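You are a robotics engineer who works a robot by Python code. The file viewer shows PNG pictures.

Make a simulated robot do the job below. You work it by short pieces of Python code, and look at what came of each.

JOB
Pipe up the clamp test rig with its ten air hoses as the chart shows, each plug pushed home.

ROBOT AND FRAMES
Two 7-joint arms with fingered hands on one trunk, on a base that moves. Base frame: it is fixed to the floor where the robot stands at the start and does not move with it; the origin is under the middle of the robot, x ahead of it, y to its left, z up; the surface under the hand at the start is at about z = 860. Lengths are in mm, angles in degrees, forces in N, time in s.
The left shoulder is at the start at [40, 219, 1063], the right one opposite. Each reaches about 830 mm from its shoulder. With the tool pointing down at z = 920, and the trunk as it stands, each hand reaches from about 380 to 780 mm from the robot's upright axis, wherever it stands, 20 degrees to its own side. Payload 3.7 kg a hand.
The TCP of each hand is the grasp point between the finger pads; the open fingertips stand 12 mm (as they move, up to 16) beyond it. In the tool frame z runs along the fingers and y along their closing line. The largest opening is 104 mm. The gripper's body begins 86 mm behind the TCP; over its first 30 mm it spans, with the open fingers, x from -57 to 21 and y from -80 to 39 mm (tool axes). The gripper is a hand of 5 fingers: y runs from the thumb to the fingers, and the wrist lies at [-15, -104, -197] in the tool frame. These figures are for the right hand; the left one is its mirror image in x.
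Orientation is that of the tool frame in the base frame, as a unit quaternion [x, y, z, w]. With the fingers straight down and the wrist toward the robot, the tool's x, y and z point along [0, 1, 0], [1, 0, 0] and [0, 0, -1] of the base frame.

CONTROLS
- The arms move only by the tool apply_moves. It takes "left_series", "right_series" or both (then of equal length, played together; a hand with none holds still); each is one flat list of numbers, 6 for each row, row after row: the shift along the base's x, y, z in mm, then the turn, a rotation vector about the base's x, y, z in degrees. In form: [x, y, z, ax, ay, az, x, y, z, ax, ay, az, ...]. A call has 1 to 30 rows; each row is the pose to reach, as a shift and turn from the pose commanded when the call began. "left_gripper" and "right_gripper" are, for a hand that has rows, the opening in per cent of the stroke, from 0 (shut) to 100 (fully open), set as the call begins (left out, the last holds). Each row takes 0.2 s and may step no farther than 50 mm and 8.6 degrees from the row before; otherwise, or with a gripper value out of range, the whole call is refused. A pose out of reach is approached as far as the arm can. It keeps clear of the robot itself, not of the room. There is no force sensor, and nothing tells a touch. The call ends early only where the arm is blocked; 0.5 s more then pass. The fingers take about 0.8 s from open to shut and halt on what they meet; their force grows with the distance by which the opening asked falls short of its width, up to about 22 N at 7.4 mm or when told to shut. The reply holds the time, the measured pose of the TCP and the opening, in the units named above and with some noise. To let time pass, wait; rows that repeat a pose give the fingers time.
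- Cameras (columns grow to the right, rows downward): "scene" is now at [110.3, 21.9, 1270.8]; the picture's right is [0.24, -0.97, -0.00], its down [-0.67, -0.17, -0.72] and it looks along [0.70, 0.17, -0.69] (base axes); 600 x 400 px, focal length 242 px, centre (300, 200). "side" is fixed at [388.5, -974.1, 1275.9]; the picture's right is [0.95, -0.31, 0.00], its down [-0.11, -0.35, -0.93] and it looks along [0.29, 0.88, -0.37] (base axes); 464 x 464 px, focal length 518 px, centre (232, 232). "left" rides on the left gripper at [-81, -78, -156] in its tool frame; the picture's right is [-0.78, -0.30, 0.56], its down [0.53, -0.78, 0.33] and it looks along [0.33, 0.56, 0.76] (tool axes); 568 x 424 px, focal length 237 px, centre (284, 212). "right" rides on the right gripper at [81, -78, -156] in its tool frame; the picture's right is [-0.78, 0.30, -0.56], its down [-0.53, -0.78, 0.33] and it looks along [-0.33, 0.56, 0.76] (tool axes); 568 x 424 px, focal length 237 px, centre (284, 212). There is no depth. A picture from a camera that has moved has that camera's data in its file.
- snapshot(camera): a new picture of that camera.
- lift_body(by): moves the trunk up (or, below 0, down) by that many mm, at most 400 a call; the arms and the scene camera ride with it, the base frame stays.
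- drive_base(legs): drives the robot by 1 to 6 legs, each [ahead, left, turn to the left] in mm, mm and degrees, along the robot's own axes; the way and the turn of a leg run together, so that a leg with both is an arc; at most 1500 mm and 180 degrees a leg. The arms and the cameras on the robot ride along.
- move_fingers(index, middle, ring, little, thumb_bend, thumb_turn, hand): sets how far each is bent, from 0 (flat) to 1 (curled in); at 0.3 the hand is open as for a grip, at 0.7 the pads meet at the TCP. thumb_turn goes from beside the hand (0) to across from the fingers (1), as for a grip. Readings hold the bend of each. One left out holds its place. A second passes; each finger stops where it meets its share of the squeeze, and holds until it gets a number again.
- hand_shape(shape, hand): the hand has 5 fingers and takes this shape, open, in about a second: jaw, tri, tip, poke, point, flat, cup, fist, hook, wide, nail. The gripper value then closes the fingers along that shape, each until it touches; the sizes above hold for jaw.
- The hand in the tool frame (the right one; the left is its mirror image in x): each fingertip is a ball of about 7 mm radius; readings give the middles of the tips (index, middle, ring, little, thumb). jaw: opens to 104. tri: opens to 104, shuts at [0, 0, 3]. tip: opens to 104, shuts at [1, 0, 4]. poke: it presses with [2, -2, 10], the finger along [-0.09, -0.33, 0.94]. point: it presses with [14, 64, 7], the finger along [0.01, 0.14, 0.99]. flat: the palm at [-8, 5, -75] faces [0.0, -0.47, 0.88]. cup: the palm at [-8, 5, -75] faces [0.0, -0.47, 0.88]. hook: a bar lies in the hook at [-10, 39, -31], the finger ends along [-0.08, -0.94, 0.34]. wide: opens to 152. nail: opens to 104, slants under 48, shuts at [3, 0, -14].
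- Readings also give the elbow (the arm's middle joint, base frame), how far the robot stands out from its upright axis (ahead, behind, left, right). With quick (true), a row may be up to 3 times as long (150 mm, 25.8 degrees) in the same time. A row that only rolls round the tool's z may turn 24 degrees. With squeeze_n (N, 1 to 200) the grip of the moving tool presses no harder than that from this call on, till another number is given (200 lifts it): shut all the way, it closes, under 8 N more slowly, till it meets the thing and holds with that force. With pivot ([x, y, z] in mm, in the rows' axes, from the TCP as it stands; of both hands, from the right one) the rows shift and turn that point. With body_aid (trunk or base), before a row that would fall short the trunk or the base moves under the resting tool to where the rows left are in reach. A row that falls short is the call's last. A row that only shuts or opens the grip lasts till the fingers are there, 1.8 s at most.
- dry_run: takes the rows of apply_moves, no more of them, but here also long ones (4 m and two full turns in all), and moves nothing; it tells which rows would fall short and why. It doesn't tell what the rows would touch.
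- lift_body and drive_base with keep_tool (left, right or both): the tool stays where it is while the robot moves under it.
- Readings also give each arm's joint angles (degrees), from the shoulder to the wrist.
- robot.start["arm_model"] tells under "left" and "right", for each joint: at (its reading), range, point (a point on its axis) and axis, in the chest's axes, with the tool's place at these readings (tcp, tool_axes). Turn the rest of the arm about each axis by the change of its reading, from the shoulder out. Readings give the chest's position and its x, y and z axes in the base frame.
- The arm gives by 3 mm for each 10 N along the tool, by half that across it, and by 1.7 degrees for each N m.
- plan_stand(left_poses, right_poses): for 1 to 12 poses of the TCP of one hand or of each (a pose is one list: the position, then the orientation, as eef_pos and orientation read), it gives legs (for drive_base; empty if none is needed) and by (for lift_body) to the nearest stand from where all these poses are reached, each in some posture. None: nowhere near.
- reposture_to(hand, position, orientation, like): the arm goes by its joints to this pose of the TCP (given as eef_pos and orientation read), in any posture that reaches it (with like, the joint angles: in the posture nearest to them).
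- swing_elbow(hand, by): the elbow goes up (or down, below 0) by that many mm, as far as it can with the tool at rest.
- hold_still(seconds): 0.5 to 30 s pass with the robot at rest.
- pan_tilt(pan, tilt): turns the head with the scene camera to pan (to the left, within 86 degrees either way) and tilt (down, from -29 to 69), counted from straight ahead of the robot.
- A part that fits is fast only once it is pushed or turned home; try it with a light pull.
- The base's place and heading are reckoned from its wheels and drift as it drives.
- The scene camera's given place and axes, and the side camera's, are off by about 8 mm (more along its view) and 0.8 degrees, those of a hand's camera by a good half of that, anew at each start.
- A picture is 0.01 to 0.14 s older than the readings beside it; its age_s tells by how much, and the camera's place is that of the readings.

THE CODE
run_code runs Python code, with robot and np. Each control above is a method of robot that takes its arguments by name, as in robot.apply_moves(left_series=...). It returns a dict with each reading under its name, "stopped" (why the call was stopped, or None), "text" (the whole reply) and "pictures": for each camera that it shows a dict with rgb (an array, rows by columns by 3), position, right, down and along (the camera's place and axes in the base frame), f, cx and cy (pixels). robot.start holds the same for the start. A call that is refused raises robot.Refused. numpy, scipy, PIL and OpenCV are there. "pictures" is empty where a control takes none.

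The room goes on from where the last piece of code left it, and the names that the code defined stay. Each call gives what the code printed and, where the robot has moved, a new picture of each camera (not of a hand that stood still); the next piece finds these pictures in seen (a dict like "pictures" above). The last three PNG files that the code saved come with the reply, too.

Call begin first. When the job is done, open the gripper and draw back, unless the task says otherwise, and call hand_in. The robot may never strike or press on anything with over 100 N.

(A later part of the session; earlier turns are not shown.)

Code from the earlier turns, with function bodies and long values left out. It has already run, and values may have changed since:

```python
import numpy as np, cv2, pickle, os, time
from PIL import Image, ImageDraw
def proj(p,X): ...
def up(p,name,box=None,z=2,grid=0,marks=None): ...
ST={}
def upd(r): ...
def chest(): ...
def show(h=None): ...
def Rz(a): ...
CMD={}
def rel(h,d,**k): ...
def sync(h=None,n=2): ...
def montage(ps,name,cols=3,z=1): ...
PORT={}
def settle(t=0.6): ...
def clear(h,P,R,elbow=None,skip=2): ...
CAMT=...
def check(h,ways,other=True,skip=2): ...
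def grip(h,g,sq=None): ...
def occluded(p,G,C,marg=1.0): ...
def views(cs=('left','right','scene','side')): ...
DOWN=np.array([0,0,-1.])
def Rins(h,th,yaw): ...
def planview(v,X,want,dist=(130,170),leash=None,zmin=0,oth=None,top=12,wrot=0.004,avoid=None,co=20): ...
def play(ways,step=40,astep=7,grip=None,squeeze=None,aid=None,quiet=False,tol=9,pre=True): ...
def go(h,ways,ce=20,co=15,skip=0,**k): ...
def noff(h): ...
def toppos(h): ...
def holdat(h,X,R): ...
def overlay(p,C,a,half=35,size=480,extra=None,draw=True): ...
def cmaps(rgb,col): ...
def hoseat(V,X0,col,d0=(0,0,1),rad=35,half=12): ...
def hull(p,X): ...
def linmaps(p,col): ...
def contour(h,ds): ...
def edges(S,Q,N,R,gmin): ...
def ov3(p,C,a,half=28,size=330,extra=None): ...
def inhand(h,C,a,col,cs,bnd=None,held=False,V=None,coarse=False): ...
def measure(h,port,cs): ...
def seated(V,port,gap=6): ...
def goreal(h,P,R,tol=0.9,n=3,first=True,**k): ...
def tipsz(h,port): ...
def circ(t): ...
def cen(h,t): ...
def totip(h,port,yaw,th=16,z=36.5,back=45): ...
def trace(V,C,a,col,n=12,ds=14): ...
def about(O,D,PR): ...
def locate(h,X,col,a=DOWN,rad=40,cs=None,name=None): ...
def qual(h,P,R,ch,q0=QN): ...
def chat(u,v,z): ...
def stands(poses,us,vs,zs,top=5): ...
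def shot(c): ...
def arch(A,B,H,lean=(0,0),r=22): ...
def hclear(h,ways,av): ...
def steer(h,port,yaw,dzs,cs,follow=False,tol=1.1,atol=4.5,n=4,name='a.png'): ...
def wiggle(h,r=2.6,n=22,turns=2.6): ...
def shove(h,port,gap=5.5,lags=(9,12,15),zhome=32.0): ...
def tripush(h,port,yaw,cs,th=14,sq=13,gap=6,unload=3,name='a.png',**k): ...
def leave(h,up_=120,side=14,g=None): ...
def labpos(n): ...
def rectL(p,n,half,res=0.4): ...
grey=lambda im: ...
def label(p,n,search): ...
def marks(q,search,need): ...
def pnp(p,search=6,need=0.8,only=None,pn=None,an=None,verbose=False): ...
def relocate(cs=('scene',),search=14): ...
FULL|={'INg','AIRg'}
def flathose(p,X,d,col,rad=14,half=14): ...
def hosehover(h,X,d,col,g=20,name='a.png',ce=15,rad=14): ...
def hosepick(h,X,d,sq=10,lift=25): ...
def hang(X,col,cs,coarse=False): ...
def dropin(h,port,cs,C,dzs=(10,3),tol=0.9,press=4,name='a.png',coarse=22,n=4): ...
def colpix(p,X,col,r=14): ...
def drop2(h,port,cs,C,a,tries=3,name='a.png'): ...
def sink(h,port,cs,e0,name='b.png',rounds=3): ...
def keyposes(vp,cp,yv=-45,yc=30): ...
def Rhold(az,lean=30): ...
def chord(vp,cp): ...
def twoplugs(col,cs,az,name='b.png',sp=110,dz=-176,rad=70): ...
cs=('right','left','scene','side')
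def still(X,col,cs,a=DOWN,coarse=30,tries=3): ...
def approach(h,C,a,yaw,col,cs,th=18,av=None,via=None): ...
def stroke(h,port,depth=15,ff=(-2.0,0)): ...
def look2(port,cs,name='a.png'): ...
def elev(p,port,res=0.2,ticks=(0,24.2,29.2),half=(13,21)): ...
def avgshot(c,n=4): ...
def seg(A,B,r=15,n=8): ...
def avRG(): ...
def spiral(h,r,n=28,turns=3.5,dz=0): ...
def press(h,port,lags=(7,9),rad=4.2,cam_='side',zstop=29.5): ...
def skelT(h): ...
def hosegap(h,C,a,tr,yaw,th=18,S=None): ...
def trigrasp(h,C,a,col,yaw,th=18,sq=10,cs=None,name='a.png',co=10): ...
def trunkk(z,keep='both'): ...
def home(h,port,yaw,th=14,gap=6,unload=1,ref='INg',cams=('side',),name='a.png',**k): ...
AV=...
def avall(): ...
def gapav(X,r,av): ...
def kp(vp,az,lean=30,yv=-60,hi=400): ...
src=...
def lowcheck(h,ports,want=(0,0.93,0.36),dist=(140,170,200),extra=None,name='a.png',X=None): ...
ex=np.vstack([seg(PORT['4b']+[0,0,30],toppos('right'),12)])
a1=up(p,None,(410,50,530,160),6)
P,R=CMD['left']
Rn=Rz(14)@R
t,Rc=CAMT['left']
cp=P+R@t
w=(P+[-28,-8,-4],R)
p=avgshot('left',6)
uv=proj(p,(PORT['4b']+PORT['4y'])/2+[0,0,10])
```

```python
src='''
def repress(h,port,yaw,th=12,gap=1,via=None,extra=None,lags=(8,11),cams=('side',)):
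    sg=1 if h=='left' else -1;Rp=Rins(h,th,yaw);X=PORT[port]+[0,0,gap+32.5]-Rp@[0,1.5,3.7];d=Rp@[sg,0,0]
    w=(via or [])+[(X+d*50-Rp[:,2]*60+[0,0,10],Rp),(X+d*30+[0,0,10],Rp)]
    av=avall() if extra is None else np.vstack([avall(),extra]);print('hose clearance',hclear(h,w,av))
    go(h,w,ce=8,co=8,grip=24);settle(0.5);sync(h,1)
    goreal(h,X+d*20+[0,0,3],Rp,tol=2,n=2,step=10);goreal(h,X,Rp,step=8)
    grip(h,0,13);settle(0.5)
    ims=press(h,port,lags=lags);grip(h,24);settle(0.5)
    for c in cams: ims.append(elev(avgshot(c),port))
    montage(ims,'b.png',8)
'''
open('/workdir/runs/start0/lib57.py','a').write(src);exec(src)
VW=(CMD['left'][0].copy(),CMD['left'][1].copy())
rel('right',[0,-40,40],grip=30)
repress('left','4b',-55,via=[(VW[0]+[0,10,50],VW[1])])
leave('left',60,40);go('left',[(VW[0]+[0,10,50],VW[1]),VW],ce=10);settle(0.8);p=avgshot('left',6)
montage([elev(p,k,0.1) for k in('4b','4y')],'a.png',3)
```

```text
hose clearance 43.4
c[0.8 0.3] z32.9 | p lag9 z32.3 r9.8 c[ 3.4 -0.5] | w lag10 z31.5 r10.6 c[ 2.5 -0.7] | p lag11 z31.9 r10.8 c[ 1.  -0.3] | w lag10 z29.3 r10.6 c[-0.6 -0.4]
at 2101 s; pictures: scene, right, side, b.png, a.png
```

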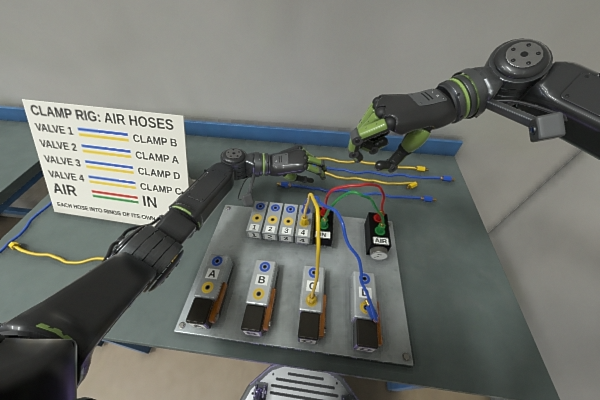

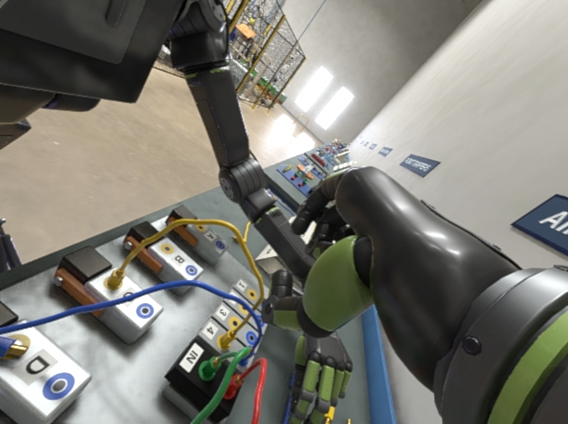

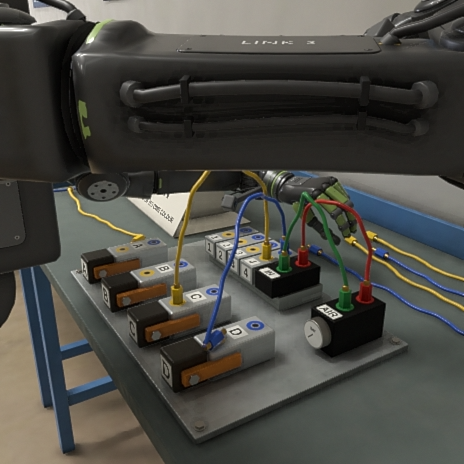

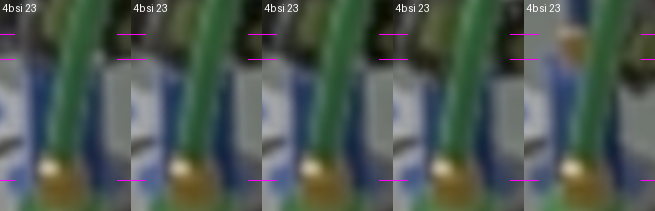

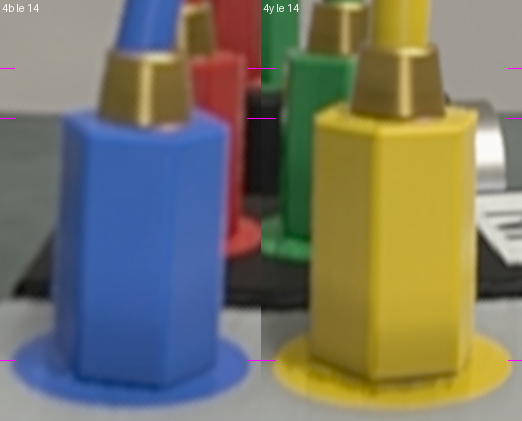

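```python
FULL.add('4b');p4=p
V=views(('right','scene','side'))
AV['4b']=np.array([np.r_[x,8] for x,d in trace(V,PORT['4b']+[0,0,12],DOWN,'b',26)]);print(AV['4b'][::2,:3])
go('left',[(VW[0]+[0,10,60],VW[1]),([600,-230,1180],Rins('left',18,-55))],ce=10)
grip('right',0)
w=planview('right',(PORT['AIRg']+PORT['AIRr'])/2+[0,0,10],[0.05,-0.96,0.26],dist=(130,150,180),avoid=avall()+[0,0,0,10])
via=(w[0]+[0,-30,150],w[1]);print(hclear('right',[via,w],avall()));check('right',[via,w])
```

```text
[[ 628.6 -372.7  964.6]
 [ 621.6 -393.3  983.5]
 [ 618.3 -416.4 1006.7]
 [ 629.9 -427.4 1024.5]
 [ 644.  -447.6 1033.6]
 [ 641.2 -463.5 1004.4]
 [ 661.9 -461.3  982.6]
 [ 681.2 -463.7  962.6]
 [ 700.2 -467.2  942.3]
 [ 719.3 -469.6  922. ]
 [ 738.3 -469.   901. ]
 [ 753.5 -472.8  877.2]
 [ 761.9 -497.7  863.2]]
view right (90, -15, -45, (0.45, -0.15), 130) off 2 P [ 719.9 -518.6  931.3] {'env': np.float64(41.0), 'oth': np.float64(205.0), 'mg': np.float64(6.0), 'el': array([ 446., -787., 1095.])}
12.6
right ikerr 0.0 env (41.2, 'air', 6) other (207.7, (9, 3)) q [  59.9   29.1  -73.    42.7  158.7  -71.1 -121.6] elb [ 445.9 -786.8 1095.5]
at 2105 s; pictures: scene, right, left, side
```

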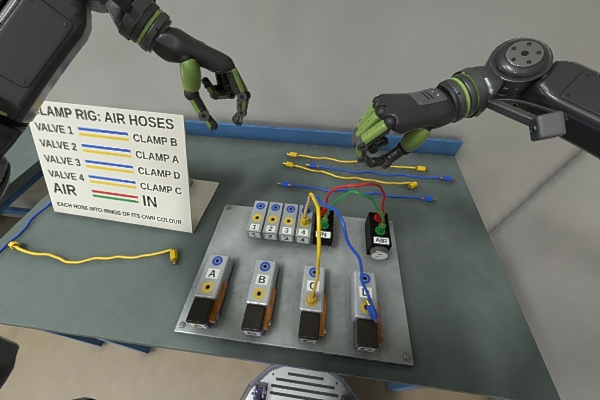

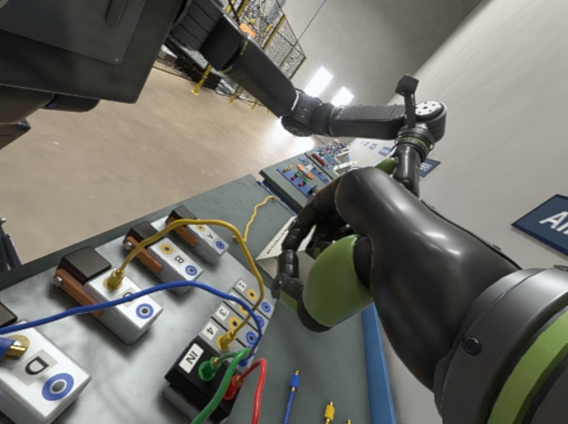

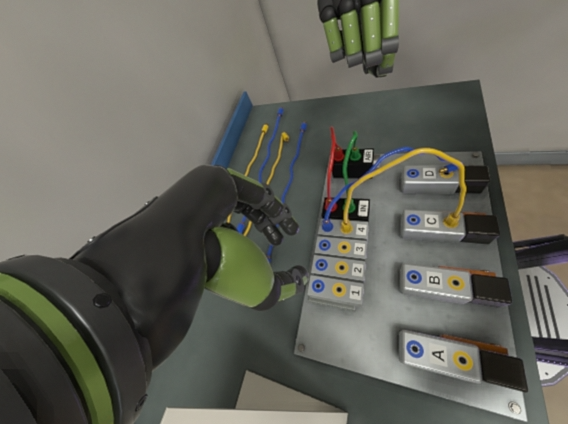

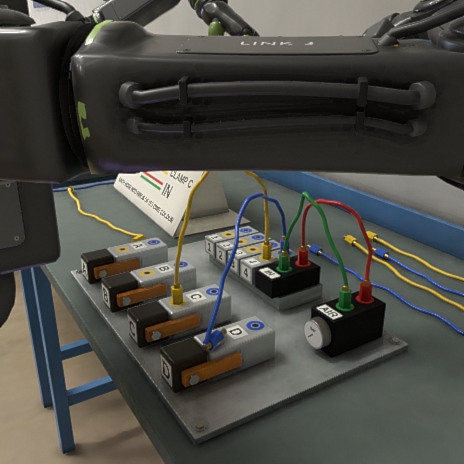

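```python
def poly(pts,r=8,ds=14):
    pts=np.array(pts,float);o=[]
    for A,B in zip(pts[:-1],pts[1:]): o+=list(np.linspace(A,B,int(np.linalg.norm(B-A)/ds)+2))[:-1]
    return np.c_[np.array(o),np.full(len(o),r)]
AV['4b']=poly([(637,-374,946),(632,-380,1000),(610,-400,1040),(570,-435,1050),(520,-475,1010),(460,-520,950),(425,-540,920)],14)
ws=[(w[0]+[20,-60,220],w[1]),(w[0]+[25,-40,50],w[1]),(w[0]+[5,-8,0],w[1])];print(hclear('right',ws,avall()))
go('right',ws,ce=10);settle(0.8);p=avgshot('right',6);print(p['nring'],p['position'])
montage([elev(p,k,0.1) for k in('AIRg','AIRr')]+[elev(p4,k,0.1) for k in('4b','4y')],'a.png',4)
```

```text
19.5
0 [ 633.3 -688.9  969.6]
at 2110 s; pictures: scene, right, side, a.png
```

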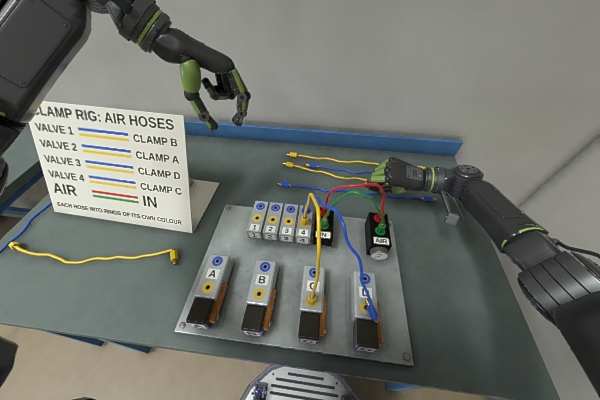

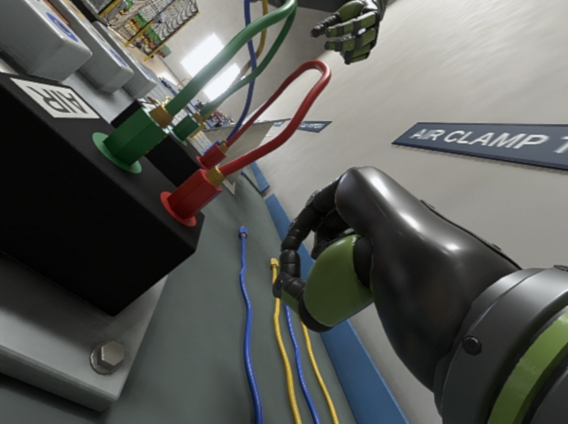

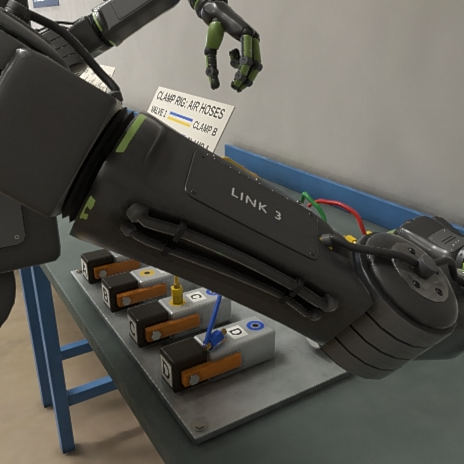

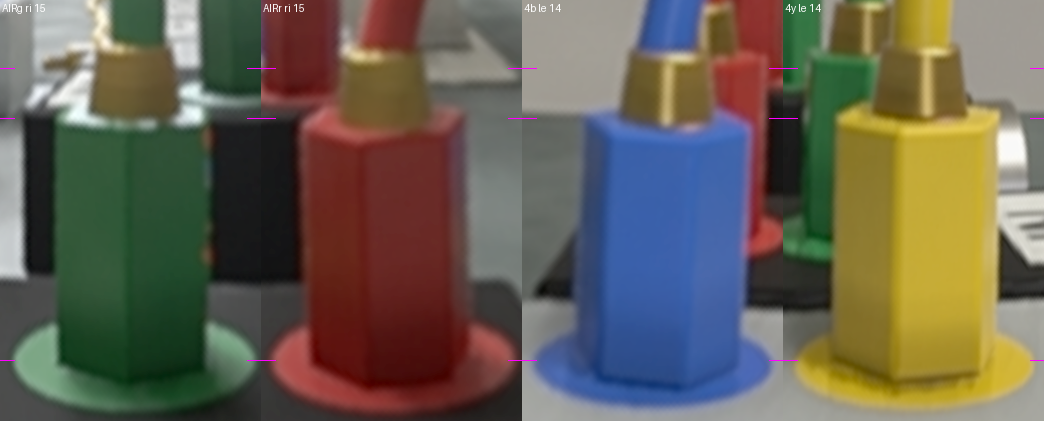

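```python
go('right',[ws[1],ws[0],([560,-640,1200],Rhold(10,30))],ce=10);sync()
upd(robot.swing_elbow(hand='right',by=150));sync()
src='''
from scipy.interpolate import CubicSpline
from scipy.optimize import least_squares
def poly(pts,r=8,ds=14):
    pts=np.array(pts,float);o=[]
    for A,B in zip(pts[:-1],pts[1:]): o+=list(np.linspace(A,B,int(np.linalg.norm(B-A)/ds)+2))[:-1]
    return np.c_[np.array(o),np.full(len(o),r)]
def resamp(X,n):
    s=np.r_[0,np.cumsum(np.linalg.norm(np.diff(X,axis=0),axis=1))];t=np.linspace(0,s[-1],n)
    return np.c_[[np.interp(t,s,X[:,k]) for k in range(3)]].T
def fitarch(V,X0,col,L=None,free=False,n=13,prior=0.01):
    K=resamp(np.asarray(X0,float)[:,:3],n);t=np.linspace(0,1,n);ts=np.linspace(0,1,60);Bm=CubicSpline(t,np.eye(n))(ts);D=[]
    for p in V.values():
        m=(cmaps(p['rgb'],col)[0]>0.45).astype(np.uint8);d=cv2.distanceTransform(1-m,cv2.DIST_L2,5)-cv2.distanceTransform(m,cv2.DIST_L2,5)*0.5+1
        D.append((p,cv2.GaussianBlur(np.maximum(d,0),(0,0),1.0)))
    from scipy.ndimage import map_coordinates
    idx=list(range(1,n if free else n-1));K0=K.copy()
    for cap in(25,10,4):
        X=Bm@K;vis=[]
        for p,d in D:
            uv=proj(p,X);ok=(uv[:,0]>2)&(uv[:,1]>2)&(uv[:,0]<d.shape[1]-3)&(uv[:,1]<d.shape[0]-3)&((X-p['position'])@p['along']>30)
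            ok&=~np.array([occluded(p,uv[i][None],X[i],0)[0] for i in range(len(X))]);vis.append(ok*((X-p['position'])@p['along'])/p['f'])
        def res(x):
            K_=K.copy();K_[idx]=x.reshape(-1,3);X=Bm@K_;r=[]
            for (p,d),w in zip(D,vis):
                uv=proj(p,X)-0.5;e=map_coordinates(d,[uv[:,1],uv[:,0]],order=1,mode='nearest')*w;r.append(cap*np.sqrt(np.log1p((e/cap)**2)))
            l=np.linalg.norm(np.diff(K_,axis=0),axis=1)
            return np.concatenate(r+[0.25*np.diff(K_,2,axis=0).ravel(),0.8*(l-(L/(n-1) if L else l.mean())),prior*(K_-K0).ravel()])
        s=least_squares(res,K[idx].ravel(),diff_step=None,x_scale=5,max_nfev=40,jac='3-point');K[idx]=s.x.reshape(-1,3)
    X=Bm@K;print(col,'len %.0f'%np.linalg.norm(np.diff(X,axis=0),axis=1).sum(),'apex',X[X[:,2].argmax()],'cost %.0f'%s.cost)
    return np.c_[X[::2],np.full(30,3.)]
def showav(V,name='a.png',box=((380,-600,900),(680,-180,1120)),size=520):
    ims=[]
    for p in V.values():
        cs_=np.array([[box[i][0],box[j][1],box[k][2]] for i in(0,1) for j in(0,1) for k in(0,1)],float);uv=proj(p,cs_)
        lo=np.clip(uv.min(0),0,None);hi=np.minimum(uv.max(0),[2*p['cx'],2*p['cy']]);z=size/max(hi-lo)
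        im=up(p,None,(*lo,*hi),z);d=ImageDraw.Draw(im);lo=np.round(lo)
        for k,A in AV.items():
            for q in (proj(p,A[:,:3])-lo)*z: d.ellipse([q[0]-1.3,q[1]-1.3,q[0]+1.3,q[1]+1.3],fill=(255,0,255))
        ims.append(im)
    montage(ims,name,2)
'''
open('/workdir/runs/start0/lib58.py','w').write(src);exec(src)
V=views(cs);import time;t0=time.time()
AV['4y']=fitarch(V,AV['4y'],'y');AV['g']=fitarch(V,AV['g'],'g');AV['r']=fitarch(V,AV['r'],'r');AV['4b']=fitarch(V,AV['4b'],'b',free=True)
print(time.time()-t0);showav(V)
```

```text
y len 403 apex [ 499.3 -409.  1101.2] cost 387
g len 269 apex [ 592.4 -482.5 1052.6] cost 363
r len 273 apex [ 631.7 -501.1 1042.5] cost 345
b len 372 apex [ 523.7 -451.7 1056. ] cost 912
23.13297176361084
at 2116 s; pictures: scene, right, side, a.png
```

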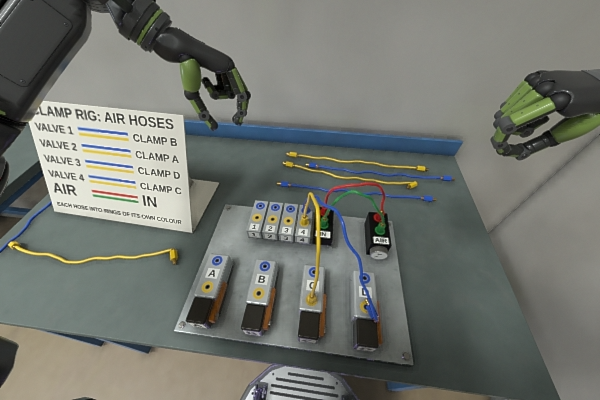

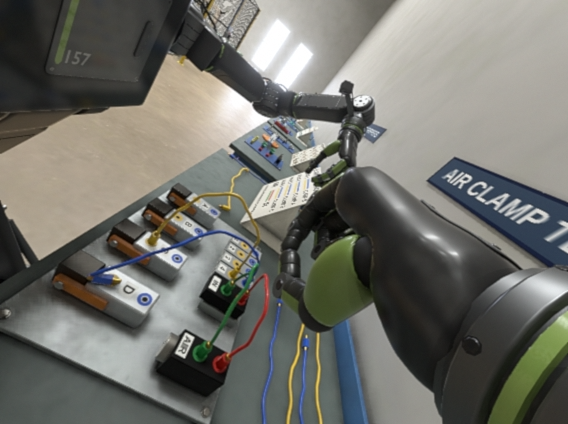

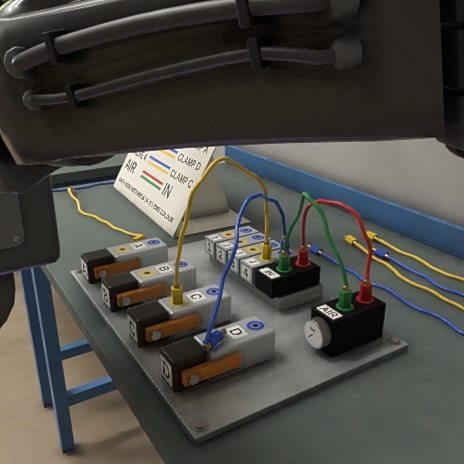

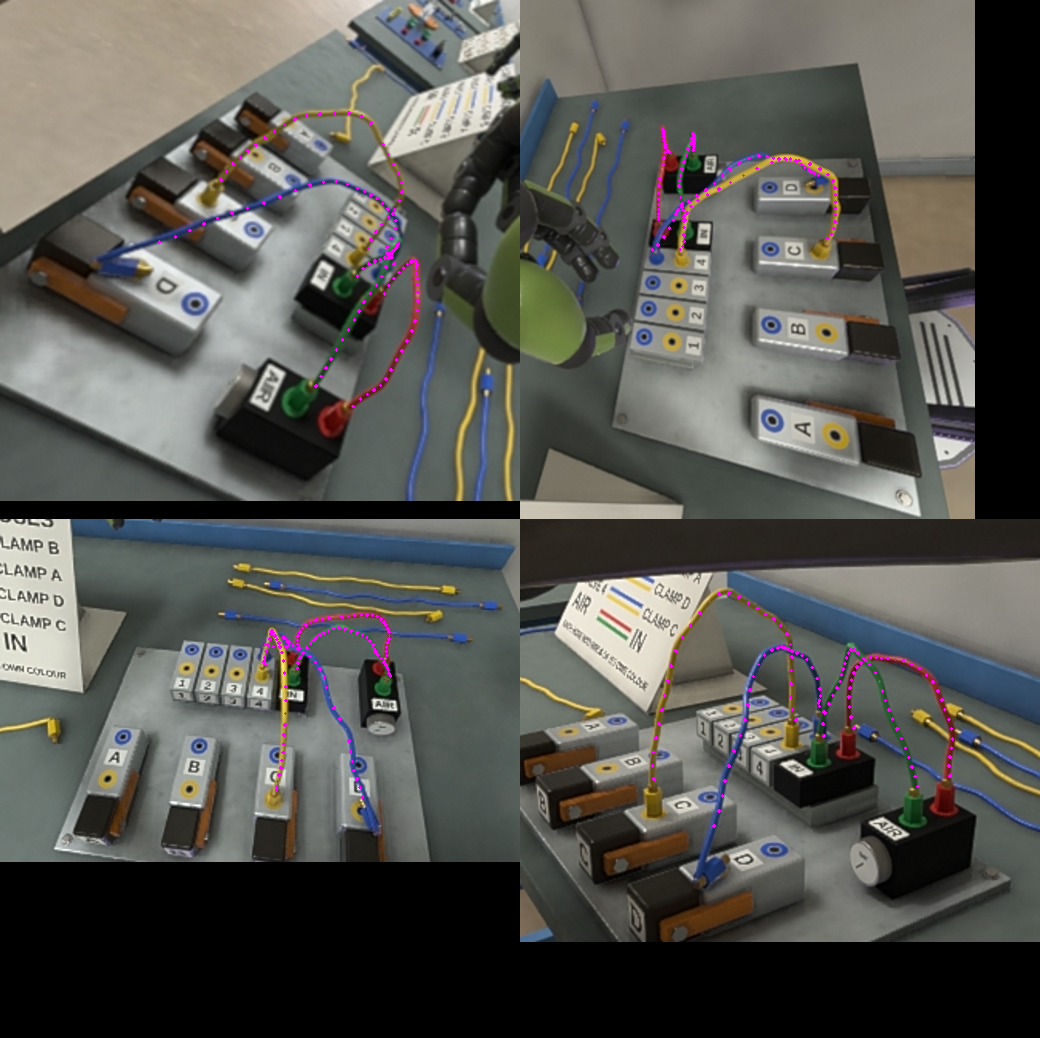

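```python
src='''
def plugs(ex=()):
    return np.array([np.r_[PORT[k]+[0,0,z],r] for k in FULL if k not in ex for z,r in((6,8.4),(16,8.4),(26,4.5))])
def skelgap(S,P,R,av):
    X=P+S[:,:3]@R.T;d=np.linalg.norm(X[:,None]-av[None,:,:3],axis=2)-S[:,3][:,None]-av[None,:,3];return d.min()
def scan(h,port,yaws,ths=(12,),z=32,own=None,ch=None,S=None,C=None):
    S=skelT(h) if S is None else S;sg=1 if h=='left' else -1
    for th in ths:
      for yaw in yaws:
        R=Rins(h,th,yaw);P=(PORT[port]+[0,0,z] if C is None else C)-R@[0,1.5,3.7];o={}
        for k,A in list(AV.items())+[('plugs',plugs([port]))]:
            A=A[np.linalg.norm(A[:,:3]-(P+R@[0,1.5,3.7]),axis=1)>22] if k==own else A
            g=min(skelgap(S,P+R@[sg*s,0,-s*0.3],R,A) for s in(0,15,30));g0=skelgap(S,P,R,A)
            if g<20: o[k]=(round(g0),round(g))
        m,q,el=qual(h,P,R,ch or chest());print(th,yaw,o,'mg',round(m),'env',clear(h,P,R,el,2)[:2])
'''
open('/workdir/runs/start0/lib58.py','a').write(src);exec(src)
print(ST['left_opening']);scan('left','4y',range(-90,61,15),(12,20),own='4y')
```

```text
26.6
12 -90 {'g': (10, 10), 'r': (9, 1), '4y': (13, 13), '4b': (-9, -9), 'plugs': (14, 10)} mg 40 env (45.7, 'valves')
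12 -75 {'g': (10, 10), 'r': (8, 8), '4y': (17, 17), '4b': (-10, -10), 'plugs': (13, 1)} mg 50 env (45.7, 'valves')
12 -60 {'g': (13, 13), 'r': (13, 13), '4y': (18, 18), '4b': (-8, -8), 'plugs': (12, -3)} mg 47 env (45.7, 'valves')
12 -45 {'g': (19, 19), 'r': (13, 13), '4y': (17, 17), '4b': (-7, -7), 'plugs': (8, -3)} mg 39 env (45.7, 'valves')
12 -30 {'r': (17, 17), '4y': (16, 16), '4b': (-8, -8), 'plugs': (4, 2)} mg 33 env (45.7, 'valves')
12 -15 {'4y': (6, 6), '4b': (-6, -6), 'plugs': (4, 4)} mg 28 env (45.7, 'valves')
12 0 {'4y': (9, 6), '4b': (-4, -4), 'plugs': (7, 7)} mg 25 env (45.7, 'valves')
12 15 {'4y': (5, 5), '4b': (-5, -5), 'plugs': (6, 6)} mg 25 env (45.7, 'valves')
12 30 {'4y': (-11, -11), '4b': (0, 0), 'plugs': (6, 6)} mg 12 env (45.7, 'valves')
12 45 {'4y': (-32, -32), '4b': (6, 6), 'plugs': (9, 9)} mg 3 env (45.7, 'valves')
12 60 {'4y': (-34, -43), '4b': (-1, -1), 'plugs': (13, 13)} mg 3 env (45.7, 'valves')
20 -90 {'g': (9, 9), 'r': (5, -1), '4y': (16, 16), '4b': (-10, -10), 'plugs': (13, 7)} mg 34 env (45.2, 'valves')
20 -75 {'g': (11, 11), 'r': (7, 7), '4y': (18, 18), '4b': (-10, -10), 'plugs': (14, -1)} mg 45 env (45.2, 'valves')
20 -60 {'g': (14, 14), 'r': (12, 12), '4y': (19, 19), '4b': (-6, -6), 'plugs': (12, -5)} mg 53 env (45.2, 'valves')
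20 -45 {'r': (15, 15), '4b': (-6, -6), 'plugs': (7, -5)} mg 44 env (45.2, 'valves')
20 -30 {'4y': (20, 20), '4b': (-10, -10), 'plugs': (3, 0)} mg 36 env (45.2, 'valves')
20 -15 {'4y': (19, 19), '4b': (-7, -7), 'plugs': (3, 3)} mg 29 env (45.2, 'valves')
20 0 {'4y': (11, 11), '4b': (-5, -5), 'plugs': (6, 6)} mg 25 env (45.2, 'valves')
20 15 {'4y': (14, 10), '4b': (-4, -4), 'plugs': (7, 7)} mg 23 env (45.2, 'valves')
20 30 {'4y': (4, 4), '4b': (1, 1), 'plugs': (7, 7)} mg 19 env (45.2, 'valves')
20 45 {'4y': (-19, -19), '4b': (6, 6), 'plugs': (9, 9)} mg 5 env (45.2, 'valves')
20 60 {'4y': (-34, -34), '4b': (9, 9), 'plugs': (13, 13)} mg 3 env (45.2, 'valves')
at 2116 s; pictures: none, as the robot has not moved
```

```python
Rp=Rins('left',15,22)
repress('left','4y',22,th=15,via=[([590,-240,1130],Rins('left',15,0))])
P,R=CMD['left'];d=R@[1,0,0];d[2]=0
play({'left':[(P+d*30+[0,0,10],R),(P+d*70+[0,0,50],R)]},step=15)
ws=[([640,-280,1040],Rins('left',15,-30)),(VW[0]+[0,10,60],VW[1]),VW];ws=[(np.array(a,float),b) for a,b in ws]
print(hclear('left',ws,avall()));go('left',ws,ce=10);settle(0.8);p=avgshot('left',6)
montage([elev(p,k,0.1) for k in('4b','4y')]+[elev(p4,k,0.1) for k in('4b','4y')],'a.png',4)
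```

```text
hose clearance 14.6
c[0.2 0.7] z34.1 | p lag6 z31.7 r10.4 c[ 1.  -0.3] | w lag7 z30.6 r9.6 c[1.3 0.6] | p lag13 z32.2 r9.8 c[ 2.4 -0.2] | w lag11 z29.5 r10.5 c[ 2.9 -0.8]
59.8
at 2155 s; pictures: scene, left, side, b.png, a.png
```

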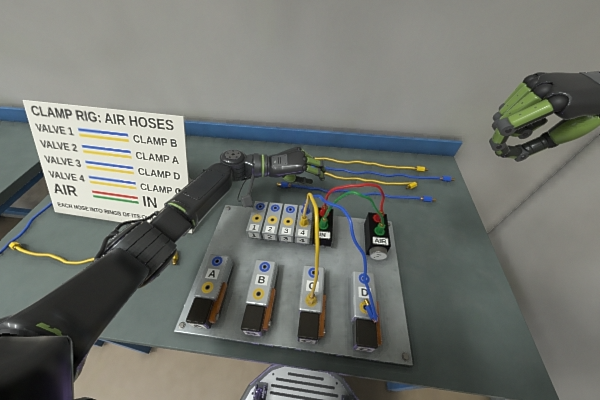

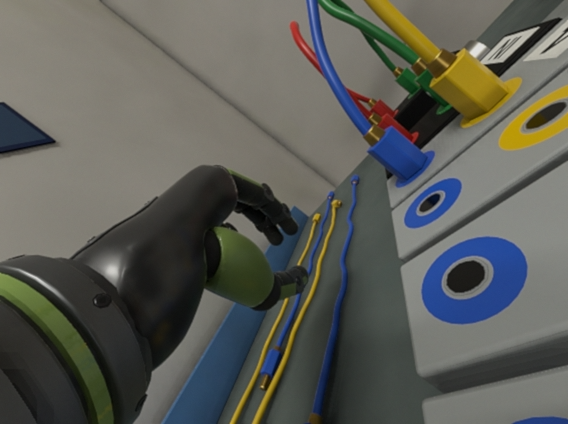

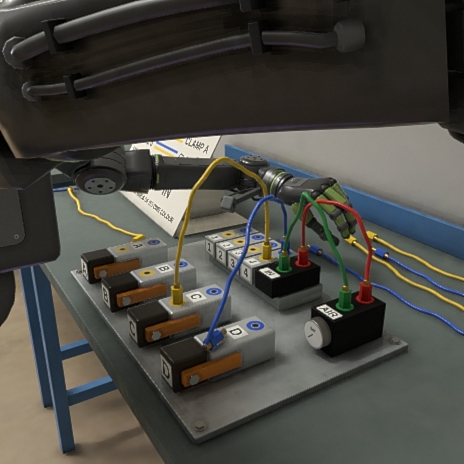

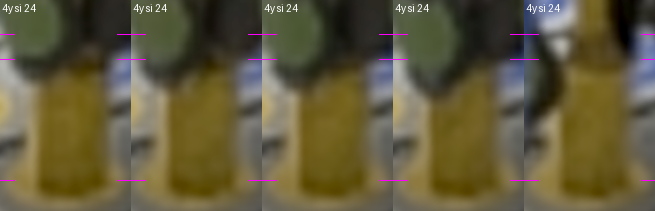

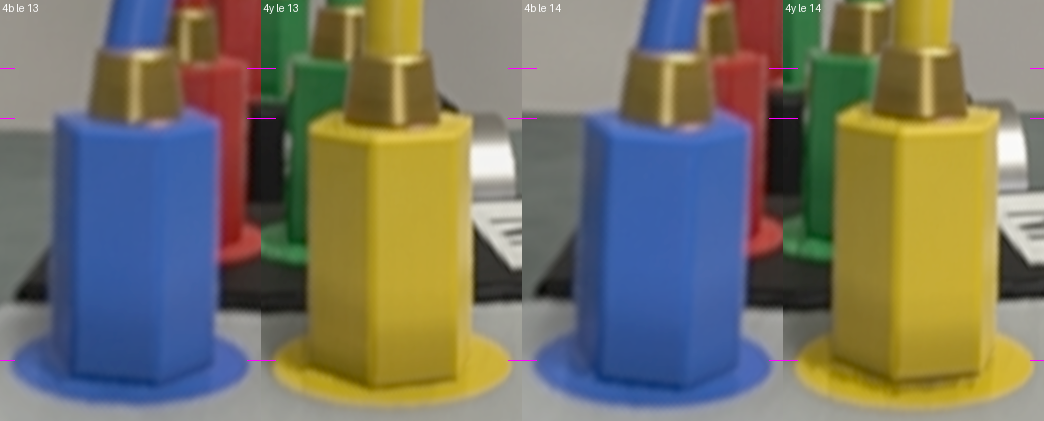

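```python
go('left',[(VW[0]+[0,10,60],VW[1]),([580,-230,1120],Rins('left',18,-45))],ce=10);sync()
V=views(cs);AV['4b']=fitarch(V,AV['4b'],'b',free=True);A=AV['4b'][:,:3]
s=np.r_[0,np.cumsum(np.linalg.norm(np.diff(A,axis=0),axis=1))]
for i in range(10,21): print(round(s[i]),A[i],np.round((A[i-1]-A[i+1])/np.linalg.norm(A[i-1]-A[i+1]),2))
print(Rhold(35,30))
```

```text
b len 360 apex [ 534.7 -464.7 1054.2] cost 434
129 [ 572.7 -425.4 1038.5] [ 0.6  0.7 -0.4]
141 [ 566.  -433.9 1042.9] [ 0.6  0.7 -0.4]
152 [ 559.5 -442.6 1047. ] [ 0.6  0.7 -0.3]
164 [ 552.2 -450.9 1050.7] [ 0.7  0.7 -0.3]
175 [ 543.9 -458.3 1053.4] [ 0.8  0.6 -0.1]
187 [ 534.7 -464.7 1054.2] [0.8 0.5 0. ]
198 [ 524.9 -470.1 1052.6] [0.9 0.4 0.3]
209 [ 515.5 -474.7 1048.2] [0.8 0.4 0.5]
221 [ 507.4 -478.6 1040.7] [0.6 0.3 0.7]
233 [ 500.5 -483.  1031.5] [0.5 0.4 0.7]
246 [ 494.3 -489.  1022.5] [0.5 0.6 0.7]
[[-0.8 -0.5 -0.3]
 [-0.6  0.7  0.4]
 [ 0.   0.5 -0.9]]
at 2160 s; pictures: scene, left, side
```

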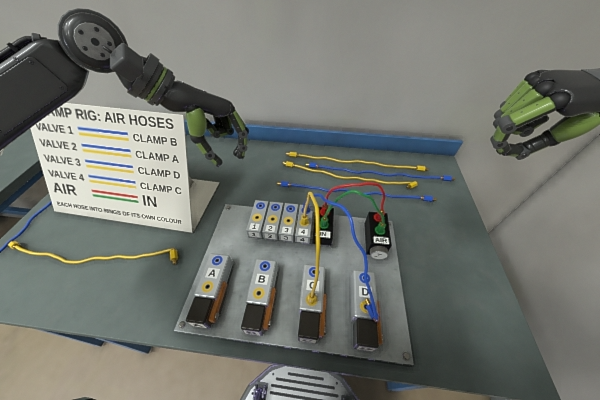

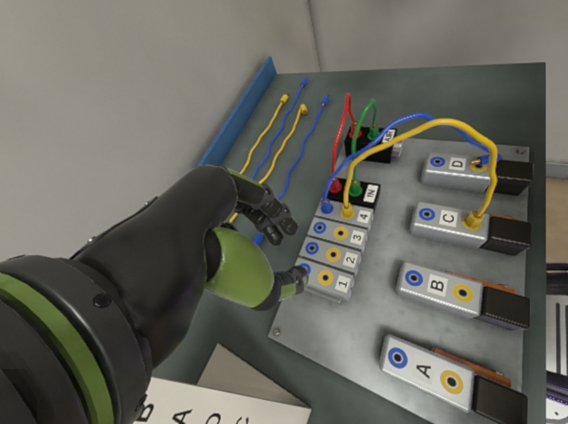

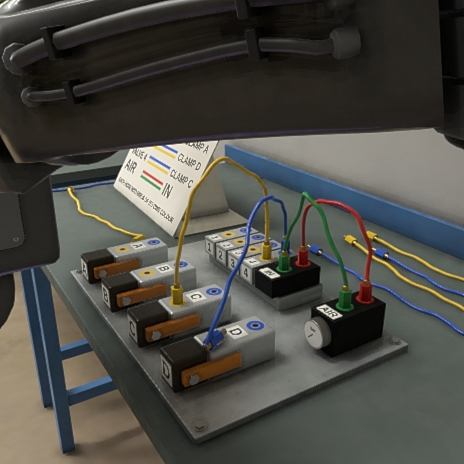

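```python
src='''
def catch(h,X,R,col,d,own,g=26,depth=1.5,sq=9,name='a.png',close=True):
    grip(h,g);S=skelT(h);P=X-R@(noff(h)+[0,0,-depth])
    oth=np.vstack([A for k,A in AV.items() if k!=own]+[plugs()])
    print('gap to others %.0f'%min(skelgap(S,P-R[:,2]*s,R,oth) for s in(0,20,40)),'path',hclear(h,[(P-R[:,2]*90,R)],avall()))
    go(h,[(P-R[:,2]*90,R),(P-R[:,2]*28,R)],ce=8,co=10);settle(0.8);sync(h,1)
    for k,s in enumerate((0,None)):
        V=views(cs);X,d,ims=hoseat(V,X,col,d,10,8);Pr,Rr=V[h]['real'];t=np.array(ST[h+'_fingertips']);m=np.r_[2 if h=='right' else -2,(t[0,1]+t[4,1])/2,(t[0,2]+t[4,2])/2-depth]
        e=Rr.T@(X-Pr)-m;print('hose in hand',e);e[0]=0
        rel(h,Rr@e,step=8);settle(0.6)
    if close:
        grip(h,0,5);settle(0.4);grip(h,0,sq);t=np.array(ST[h+'_fingertips']);print('tips',t[0],t[4],'gap %.1f'%(t[0,1]-t[4,1]))
    V=views(cs);montage(ims+[overlay(p,X,None,50,260) for p in V.values()],name,len(ims))
'''
open('/workdir/runs/start0/lib58.py','a').write(src);exec(src)
catch('right',np.array([531,-467,1054.]),Rhold(28,30),'b',[0.87,0.48,0.1],'4b')
```

```text
gap to others 14 path 60.8
hose [ 531. -467. 1054.] [0.87, 0.48, 0.1] score 1.17 ['right', 'left', 'scene']
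hose in hand [ 0.4  0.8 25.6]
hose [ 531.1 -467.  1053. ] [0.87, 0.48, 0.1] score 0.74 ['right', 'left', 'scene']
hose in hand [ 1.4 -0.9  1.3]
Traceback (most recent call last):
  File "code237", line 16, in <module>
    catch('right',np.array([531,-467,1054.]),Rhold(28,30),'b',[0.87,0.48,0.1],'4b')
    ~~~~~^^^^^^^^^^^^^^^^^^^^^^^^^^^^^^^^^^^^^^^^^^^^^^^^^^^^^^^^^^^^^^^^^^^^^^^^^^
Refused: 0.4 is not a number from 0.5 to 30
at 2170 s; pictures: scene, right, side
```

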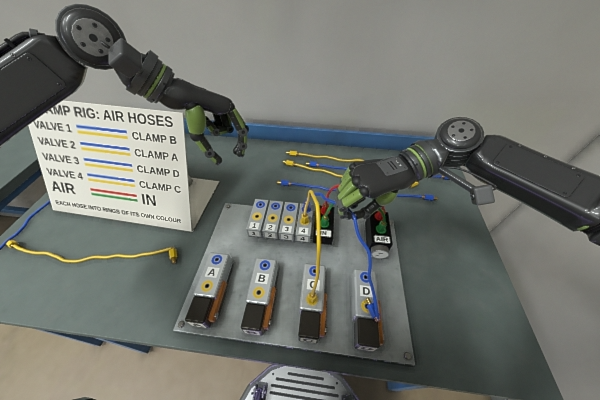

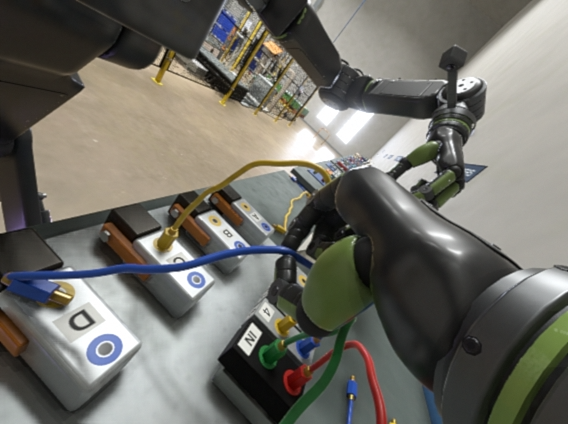

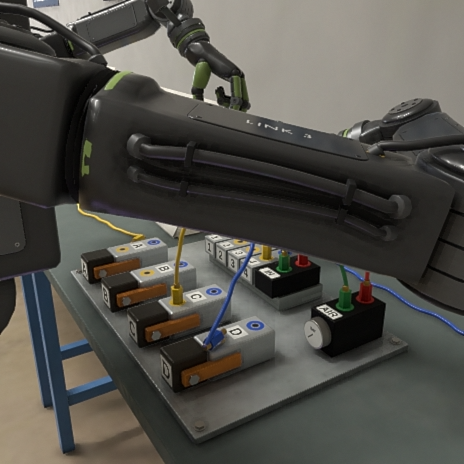

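```python
src=open('/workdir/runs/start0/lib58.py').read().replace('settle(0.4)','settle(0.5)');open('/workdir/runs/start0/lib58.py','w').write(src);exec(src)
grip('right',0,9);print(ST['right_fingertips'])
go('right',[holdat('right',[560,-455,1095],Rhold(30,30)),holdat('right',[590,-435,1115],Rhold(22,30))],step=8,astep=3);settle(1.5)
upd(robot.swing_elbow(hand='right',by=130));sync()
V=views(cs);C,a,V=still(toppos('right')+Rz(22)@[-112,0,-185],'b',cs,DOWN,45)
montage([ov3(p,C,a,60,260) for p in V.values()],'a.png',4);print(toppos('right'),ST['right_fingertips'])
```

```text
[[4.7, 4.9, -12.8], [-9.0, -2.6, -56.0], [-24.4, -5.5, -62.5], [-36.8, -6.7, -67.8], [3.2, -11.9, -14.1]]
coarse failed
plug [ 486.3 -479.8  927. ] axis [0.02, -0.03, -1.0] fit 0.52 n4/338 ['right', 'left', 'scene', 'side']
[ 590.4 -438.9 1112.9] [[4.7, 4.9, -12.8], [-9.1, -2.2, -58.8], [-25.0, -4.7, -65.2], [-37.6, -5.1, -70.5], [3.2, -11.9, -14.1]]
at 2181 s; pictures: scene, right, side, a.png
```

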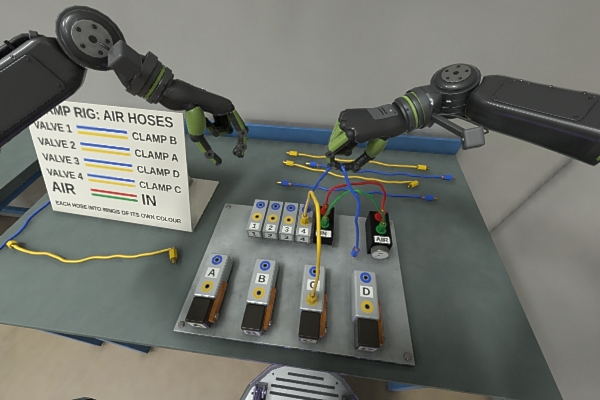

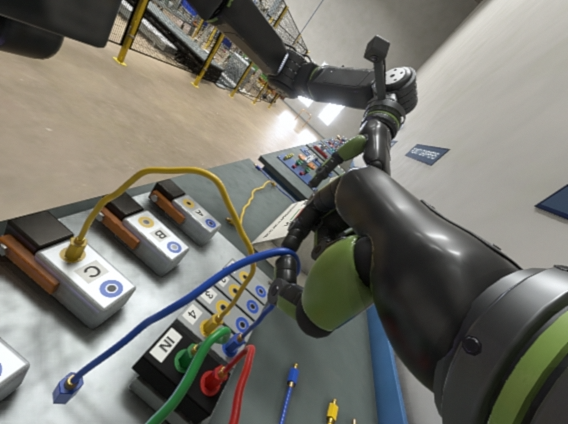

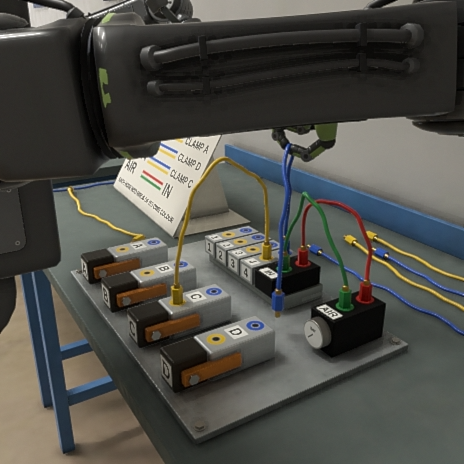

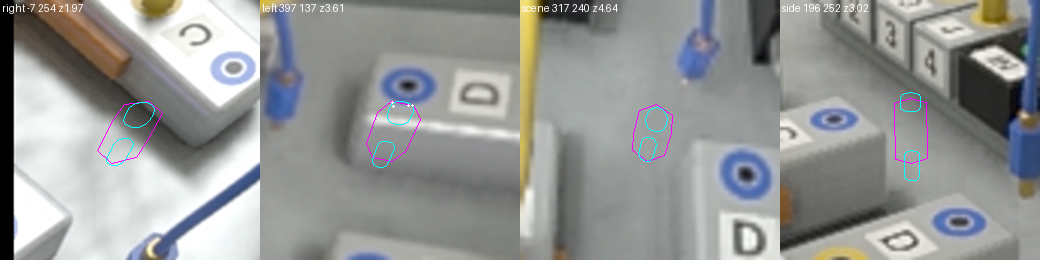

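```python
C,a,V=still([530,-515,935],'b',cs,DOWN,40)
go('right',[holdat('right',[582,-432,1116],Rhold(-12,30))],step=8,astep=3);settle(2)
upd(robot.swing_elbow(hand='right',by=100));sync()
C,a,V=still(toppos('right')+Rz(18)@[-105,0,-182],'b',cs,DOWN,50)
montage([ov3(p,C,a,60,260) for p in V.values()],'a.png',4);print(toppos('right'),ST['right_fingertips']);show()
```

```text
plug [ 536.4 -501.   915.1] axis [-0.01, 0.02, -1.0] fit 0.53 n326/34 ['right', 'left', 'scene', 'side']
plug [ 493.8 -456.   919.5] axis [-0.0, -0.0, -1.0] fit 0.40 n333/34 ['right', 'left', 'scene', 'side']
[ 579.6 -432.2 1116. ] [[4.7, 4.9, -12.8], [-9.1, -2.2, -58.8], [-25.0, -4.7, -65.2], [-37.6, -5.1, -70.5], [3.2, -11.9, -14.1]]
left T [ 581.1 -229.  1117.7] z [-0.22, -0.22, -0.95] y [0.71, -0.7, -0.0] open 27.1 q [79.8, 60.8, -63.0, 102.8, 108.1, -72.9, -0.4] elb [ 324.    54.4 1208.5]
right T [ 585.4 -423.5 1106.1] z [0.1, 0.49, -0.87] y [0.18, 0.85, 0.5] open 0.2 q [110.1, 44.8, -116.3, 112.6, 156.4, -13.4, -61.5] elb [ 425.6 -863.1 1303.3]
at 2188 s; pictures: scene, right, side, a.png
```

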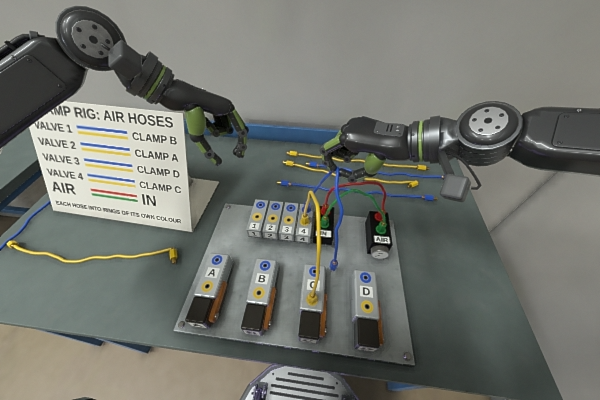

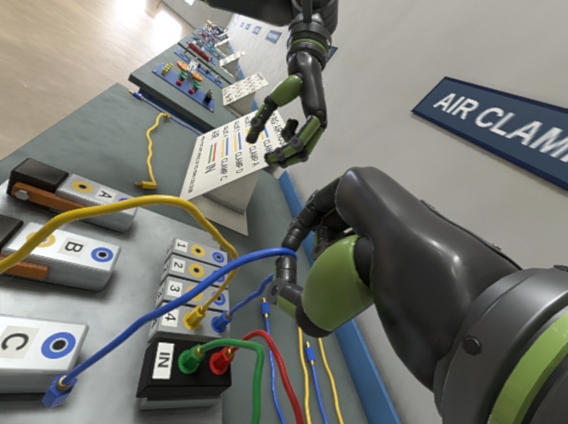

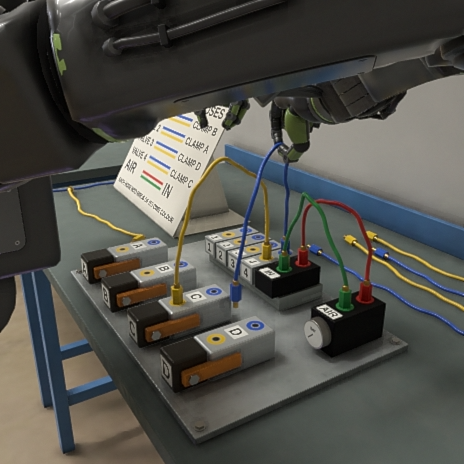

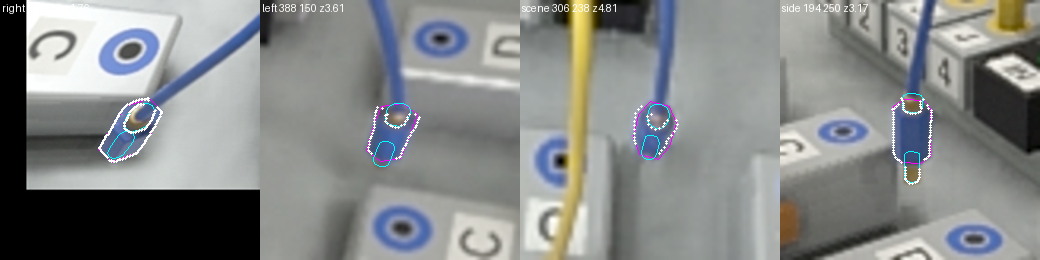

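```python
AV['4b']=fitarch(V,np.array([PORT['4b']+[0,0,30],(PORT['4b']+toppos('right'))/2+[10,10,20],toppos('right'),(C+toppos('right'))/2+[-15,0,20],C+[0,0,17]]),'b')
showav(V)
grip('left',30);ch=chat(-20,-400,1280)
print('grasp here');scan('left','Cb',range(-45,61,15),(20,30),own='4b',C=C,ch=ch)
print('press');scan('left','Cb',range(-45,61,15),(15,),own='4b',ch=ch)
```

```text
b len 398 apex [ 572.5 -431.8 1114.1] cost 312
grasp here
20 -45 {'g': (31, 13), '4y': (18, 0), '4b': (-2, -2), 'plugs': (37, 18)} mg 38 env (26.9, 'valves')
20 -30 {'4y': (14, 14), '4b': (3, 3)} mg 41 env (29.0, 'valves')
20 -15 {'4y': (4, 4), '4b': (5, 5)} mg 41 env (29.6, 'clamps')
20 0 {'4y': (-12, -12), '4b': (6, 6)} mg 38 env (29.6, 'clamps')
20 15 {'4y': (-28, -28), '4b': (9, 9), 'plugs': (37, 14)} mg 34 env (30.5, 'clamps')
20 30 {'4y': (-25, -25), '4b': (12, 12), 'plugs': (42, 17)} mg 28 env (31.4, 'clamps')
20 45 {'4y': (-23, -32), '4b': (16, 16)} mg 18 env (29.7, 'clamps')
20 60 {'4y': (-20, -30), '4b': (19, 19), 'plugs': (28, 8)} mg 10 env (28.3, 'clamps')
30 -45 {'g': (22, 8), '4y': (17, -7), '4b': (12, 12), 'plugs': (31, 10)} mg 37 env (16.9, 'valves')
30 -30 {'4y': (23, 10), '4b': (15, 15)} mg 39 env (18.1, 'valves')
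30 -15 {'4b': (15, 15)} mg 42 env (24.7, 'valves')
30 0 {'4y': (7, 7), '4b': (17, 17), 'plugs': (29, 19)} mg 42 env (27.5, 'clamps')
30 15 {'4y': (-9, -9), '4b': (18, 18), 'plugs': (33, 11)} mg 38 env (27.8, 'clamps')
30 30 {'4y': (-18, -18), '4b': (19, 19), 'plugs': (35, 11)} mg 33 env (28.7, 'clamps')
30 45 {'4y': (-30, -30), '4b': (19, 19), 'plugs': (24, 14)} mg 23 env (27.7, 'clamps')
30 60 {'4y': (-32, -32), '4b': (19, 19), 'plugs': (19, -3)} mg 13 env (26.7, 'clamps')
press
15 -45 {'4y': (19, 17), '4b': (0, 0)} mg 46 env (45.6, 'clamps')
15 -30 {'4b': (8, 8)} mg 47 env (45.9, 'clamps')
15 -15 {'4y': (18, 18), '4b': (16, 16)} mg 46 env (46.2, 'clamps')
15 0 {'4y': (8, 8), 'plugs': (18, 18)} mg 43 env (46.2, 'clamps')
15 15 {'4y': (-4, -4), 'plugs': (17, 17)} mg 33 env (46.0, 'clamps')
15 30 {'4y': (-13, -13), 'plugs': (21, 14)} mg 21 env (45.7, 'clamps')
15 45 {'4y': (-13, -15), 'plugs': (28, 8)} mg 11 env (45.5, 'clamps')
15 60 {'4y': (-24, -24), 'plugs': (36, 8)} mg 3 env (45.5, 'clamps')
at 2190 s; pictures: scene, left, side, a.png
```

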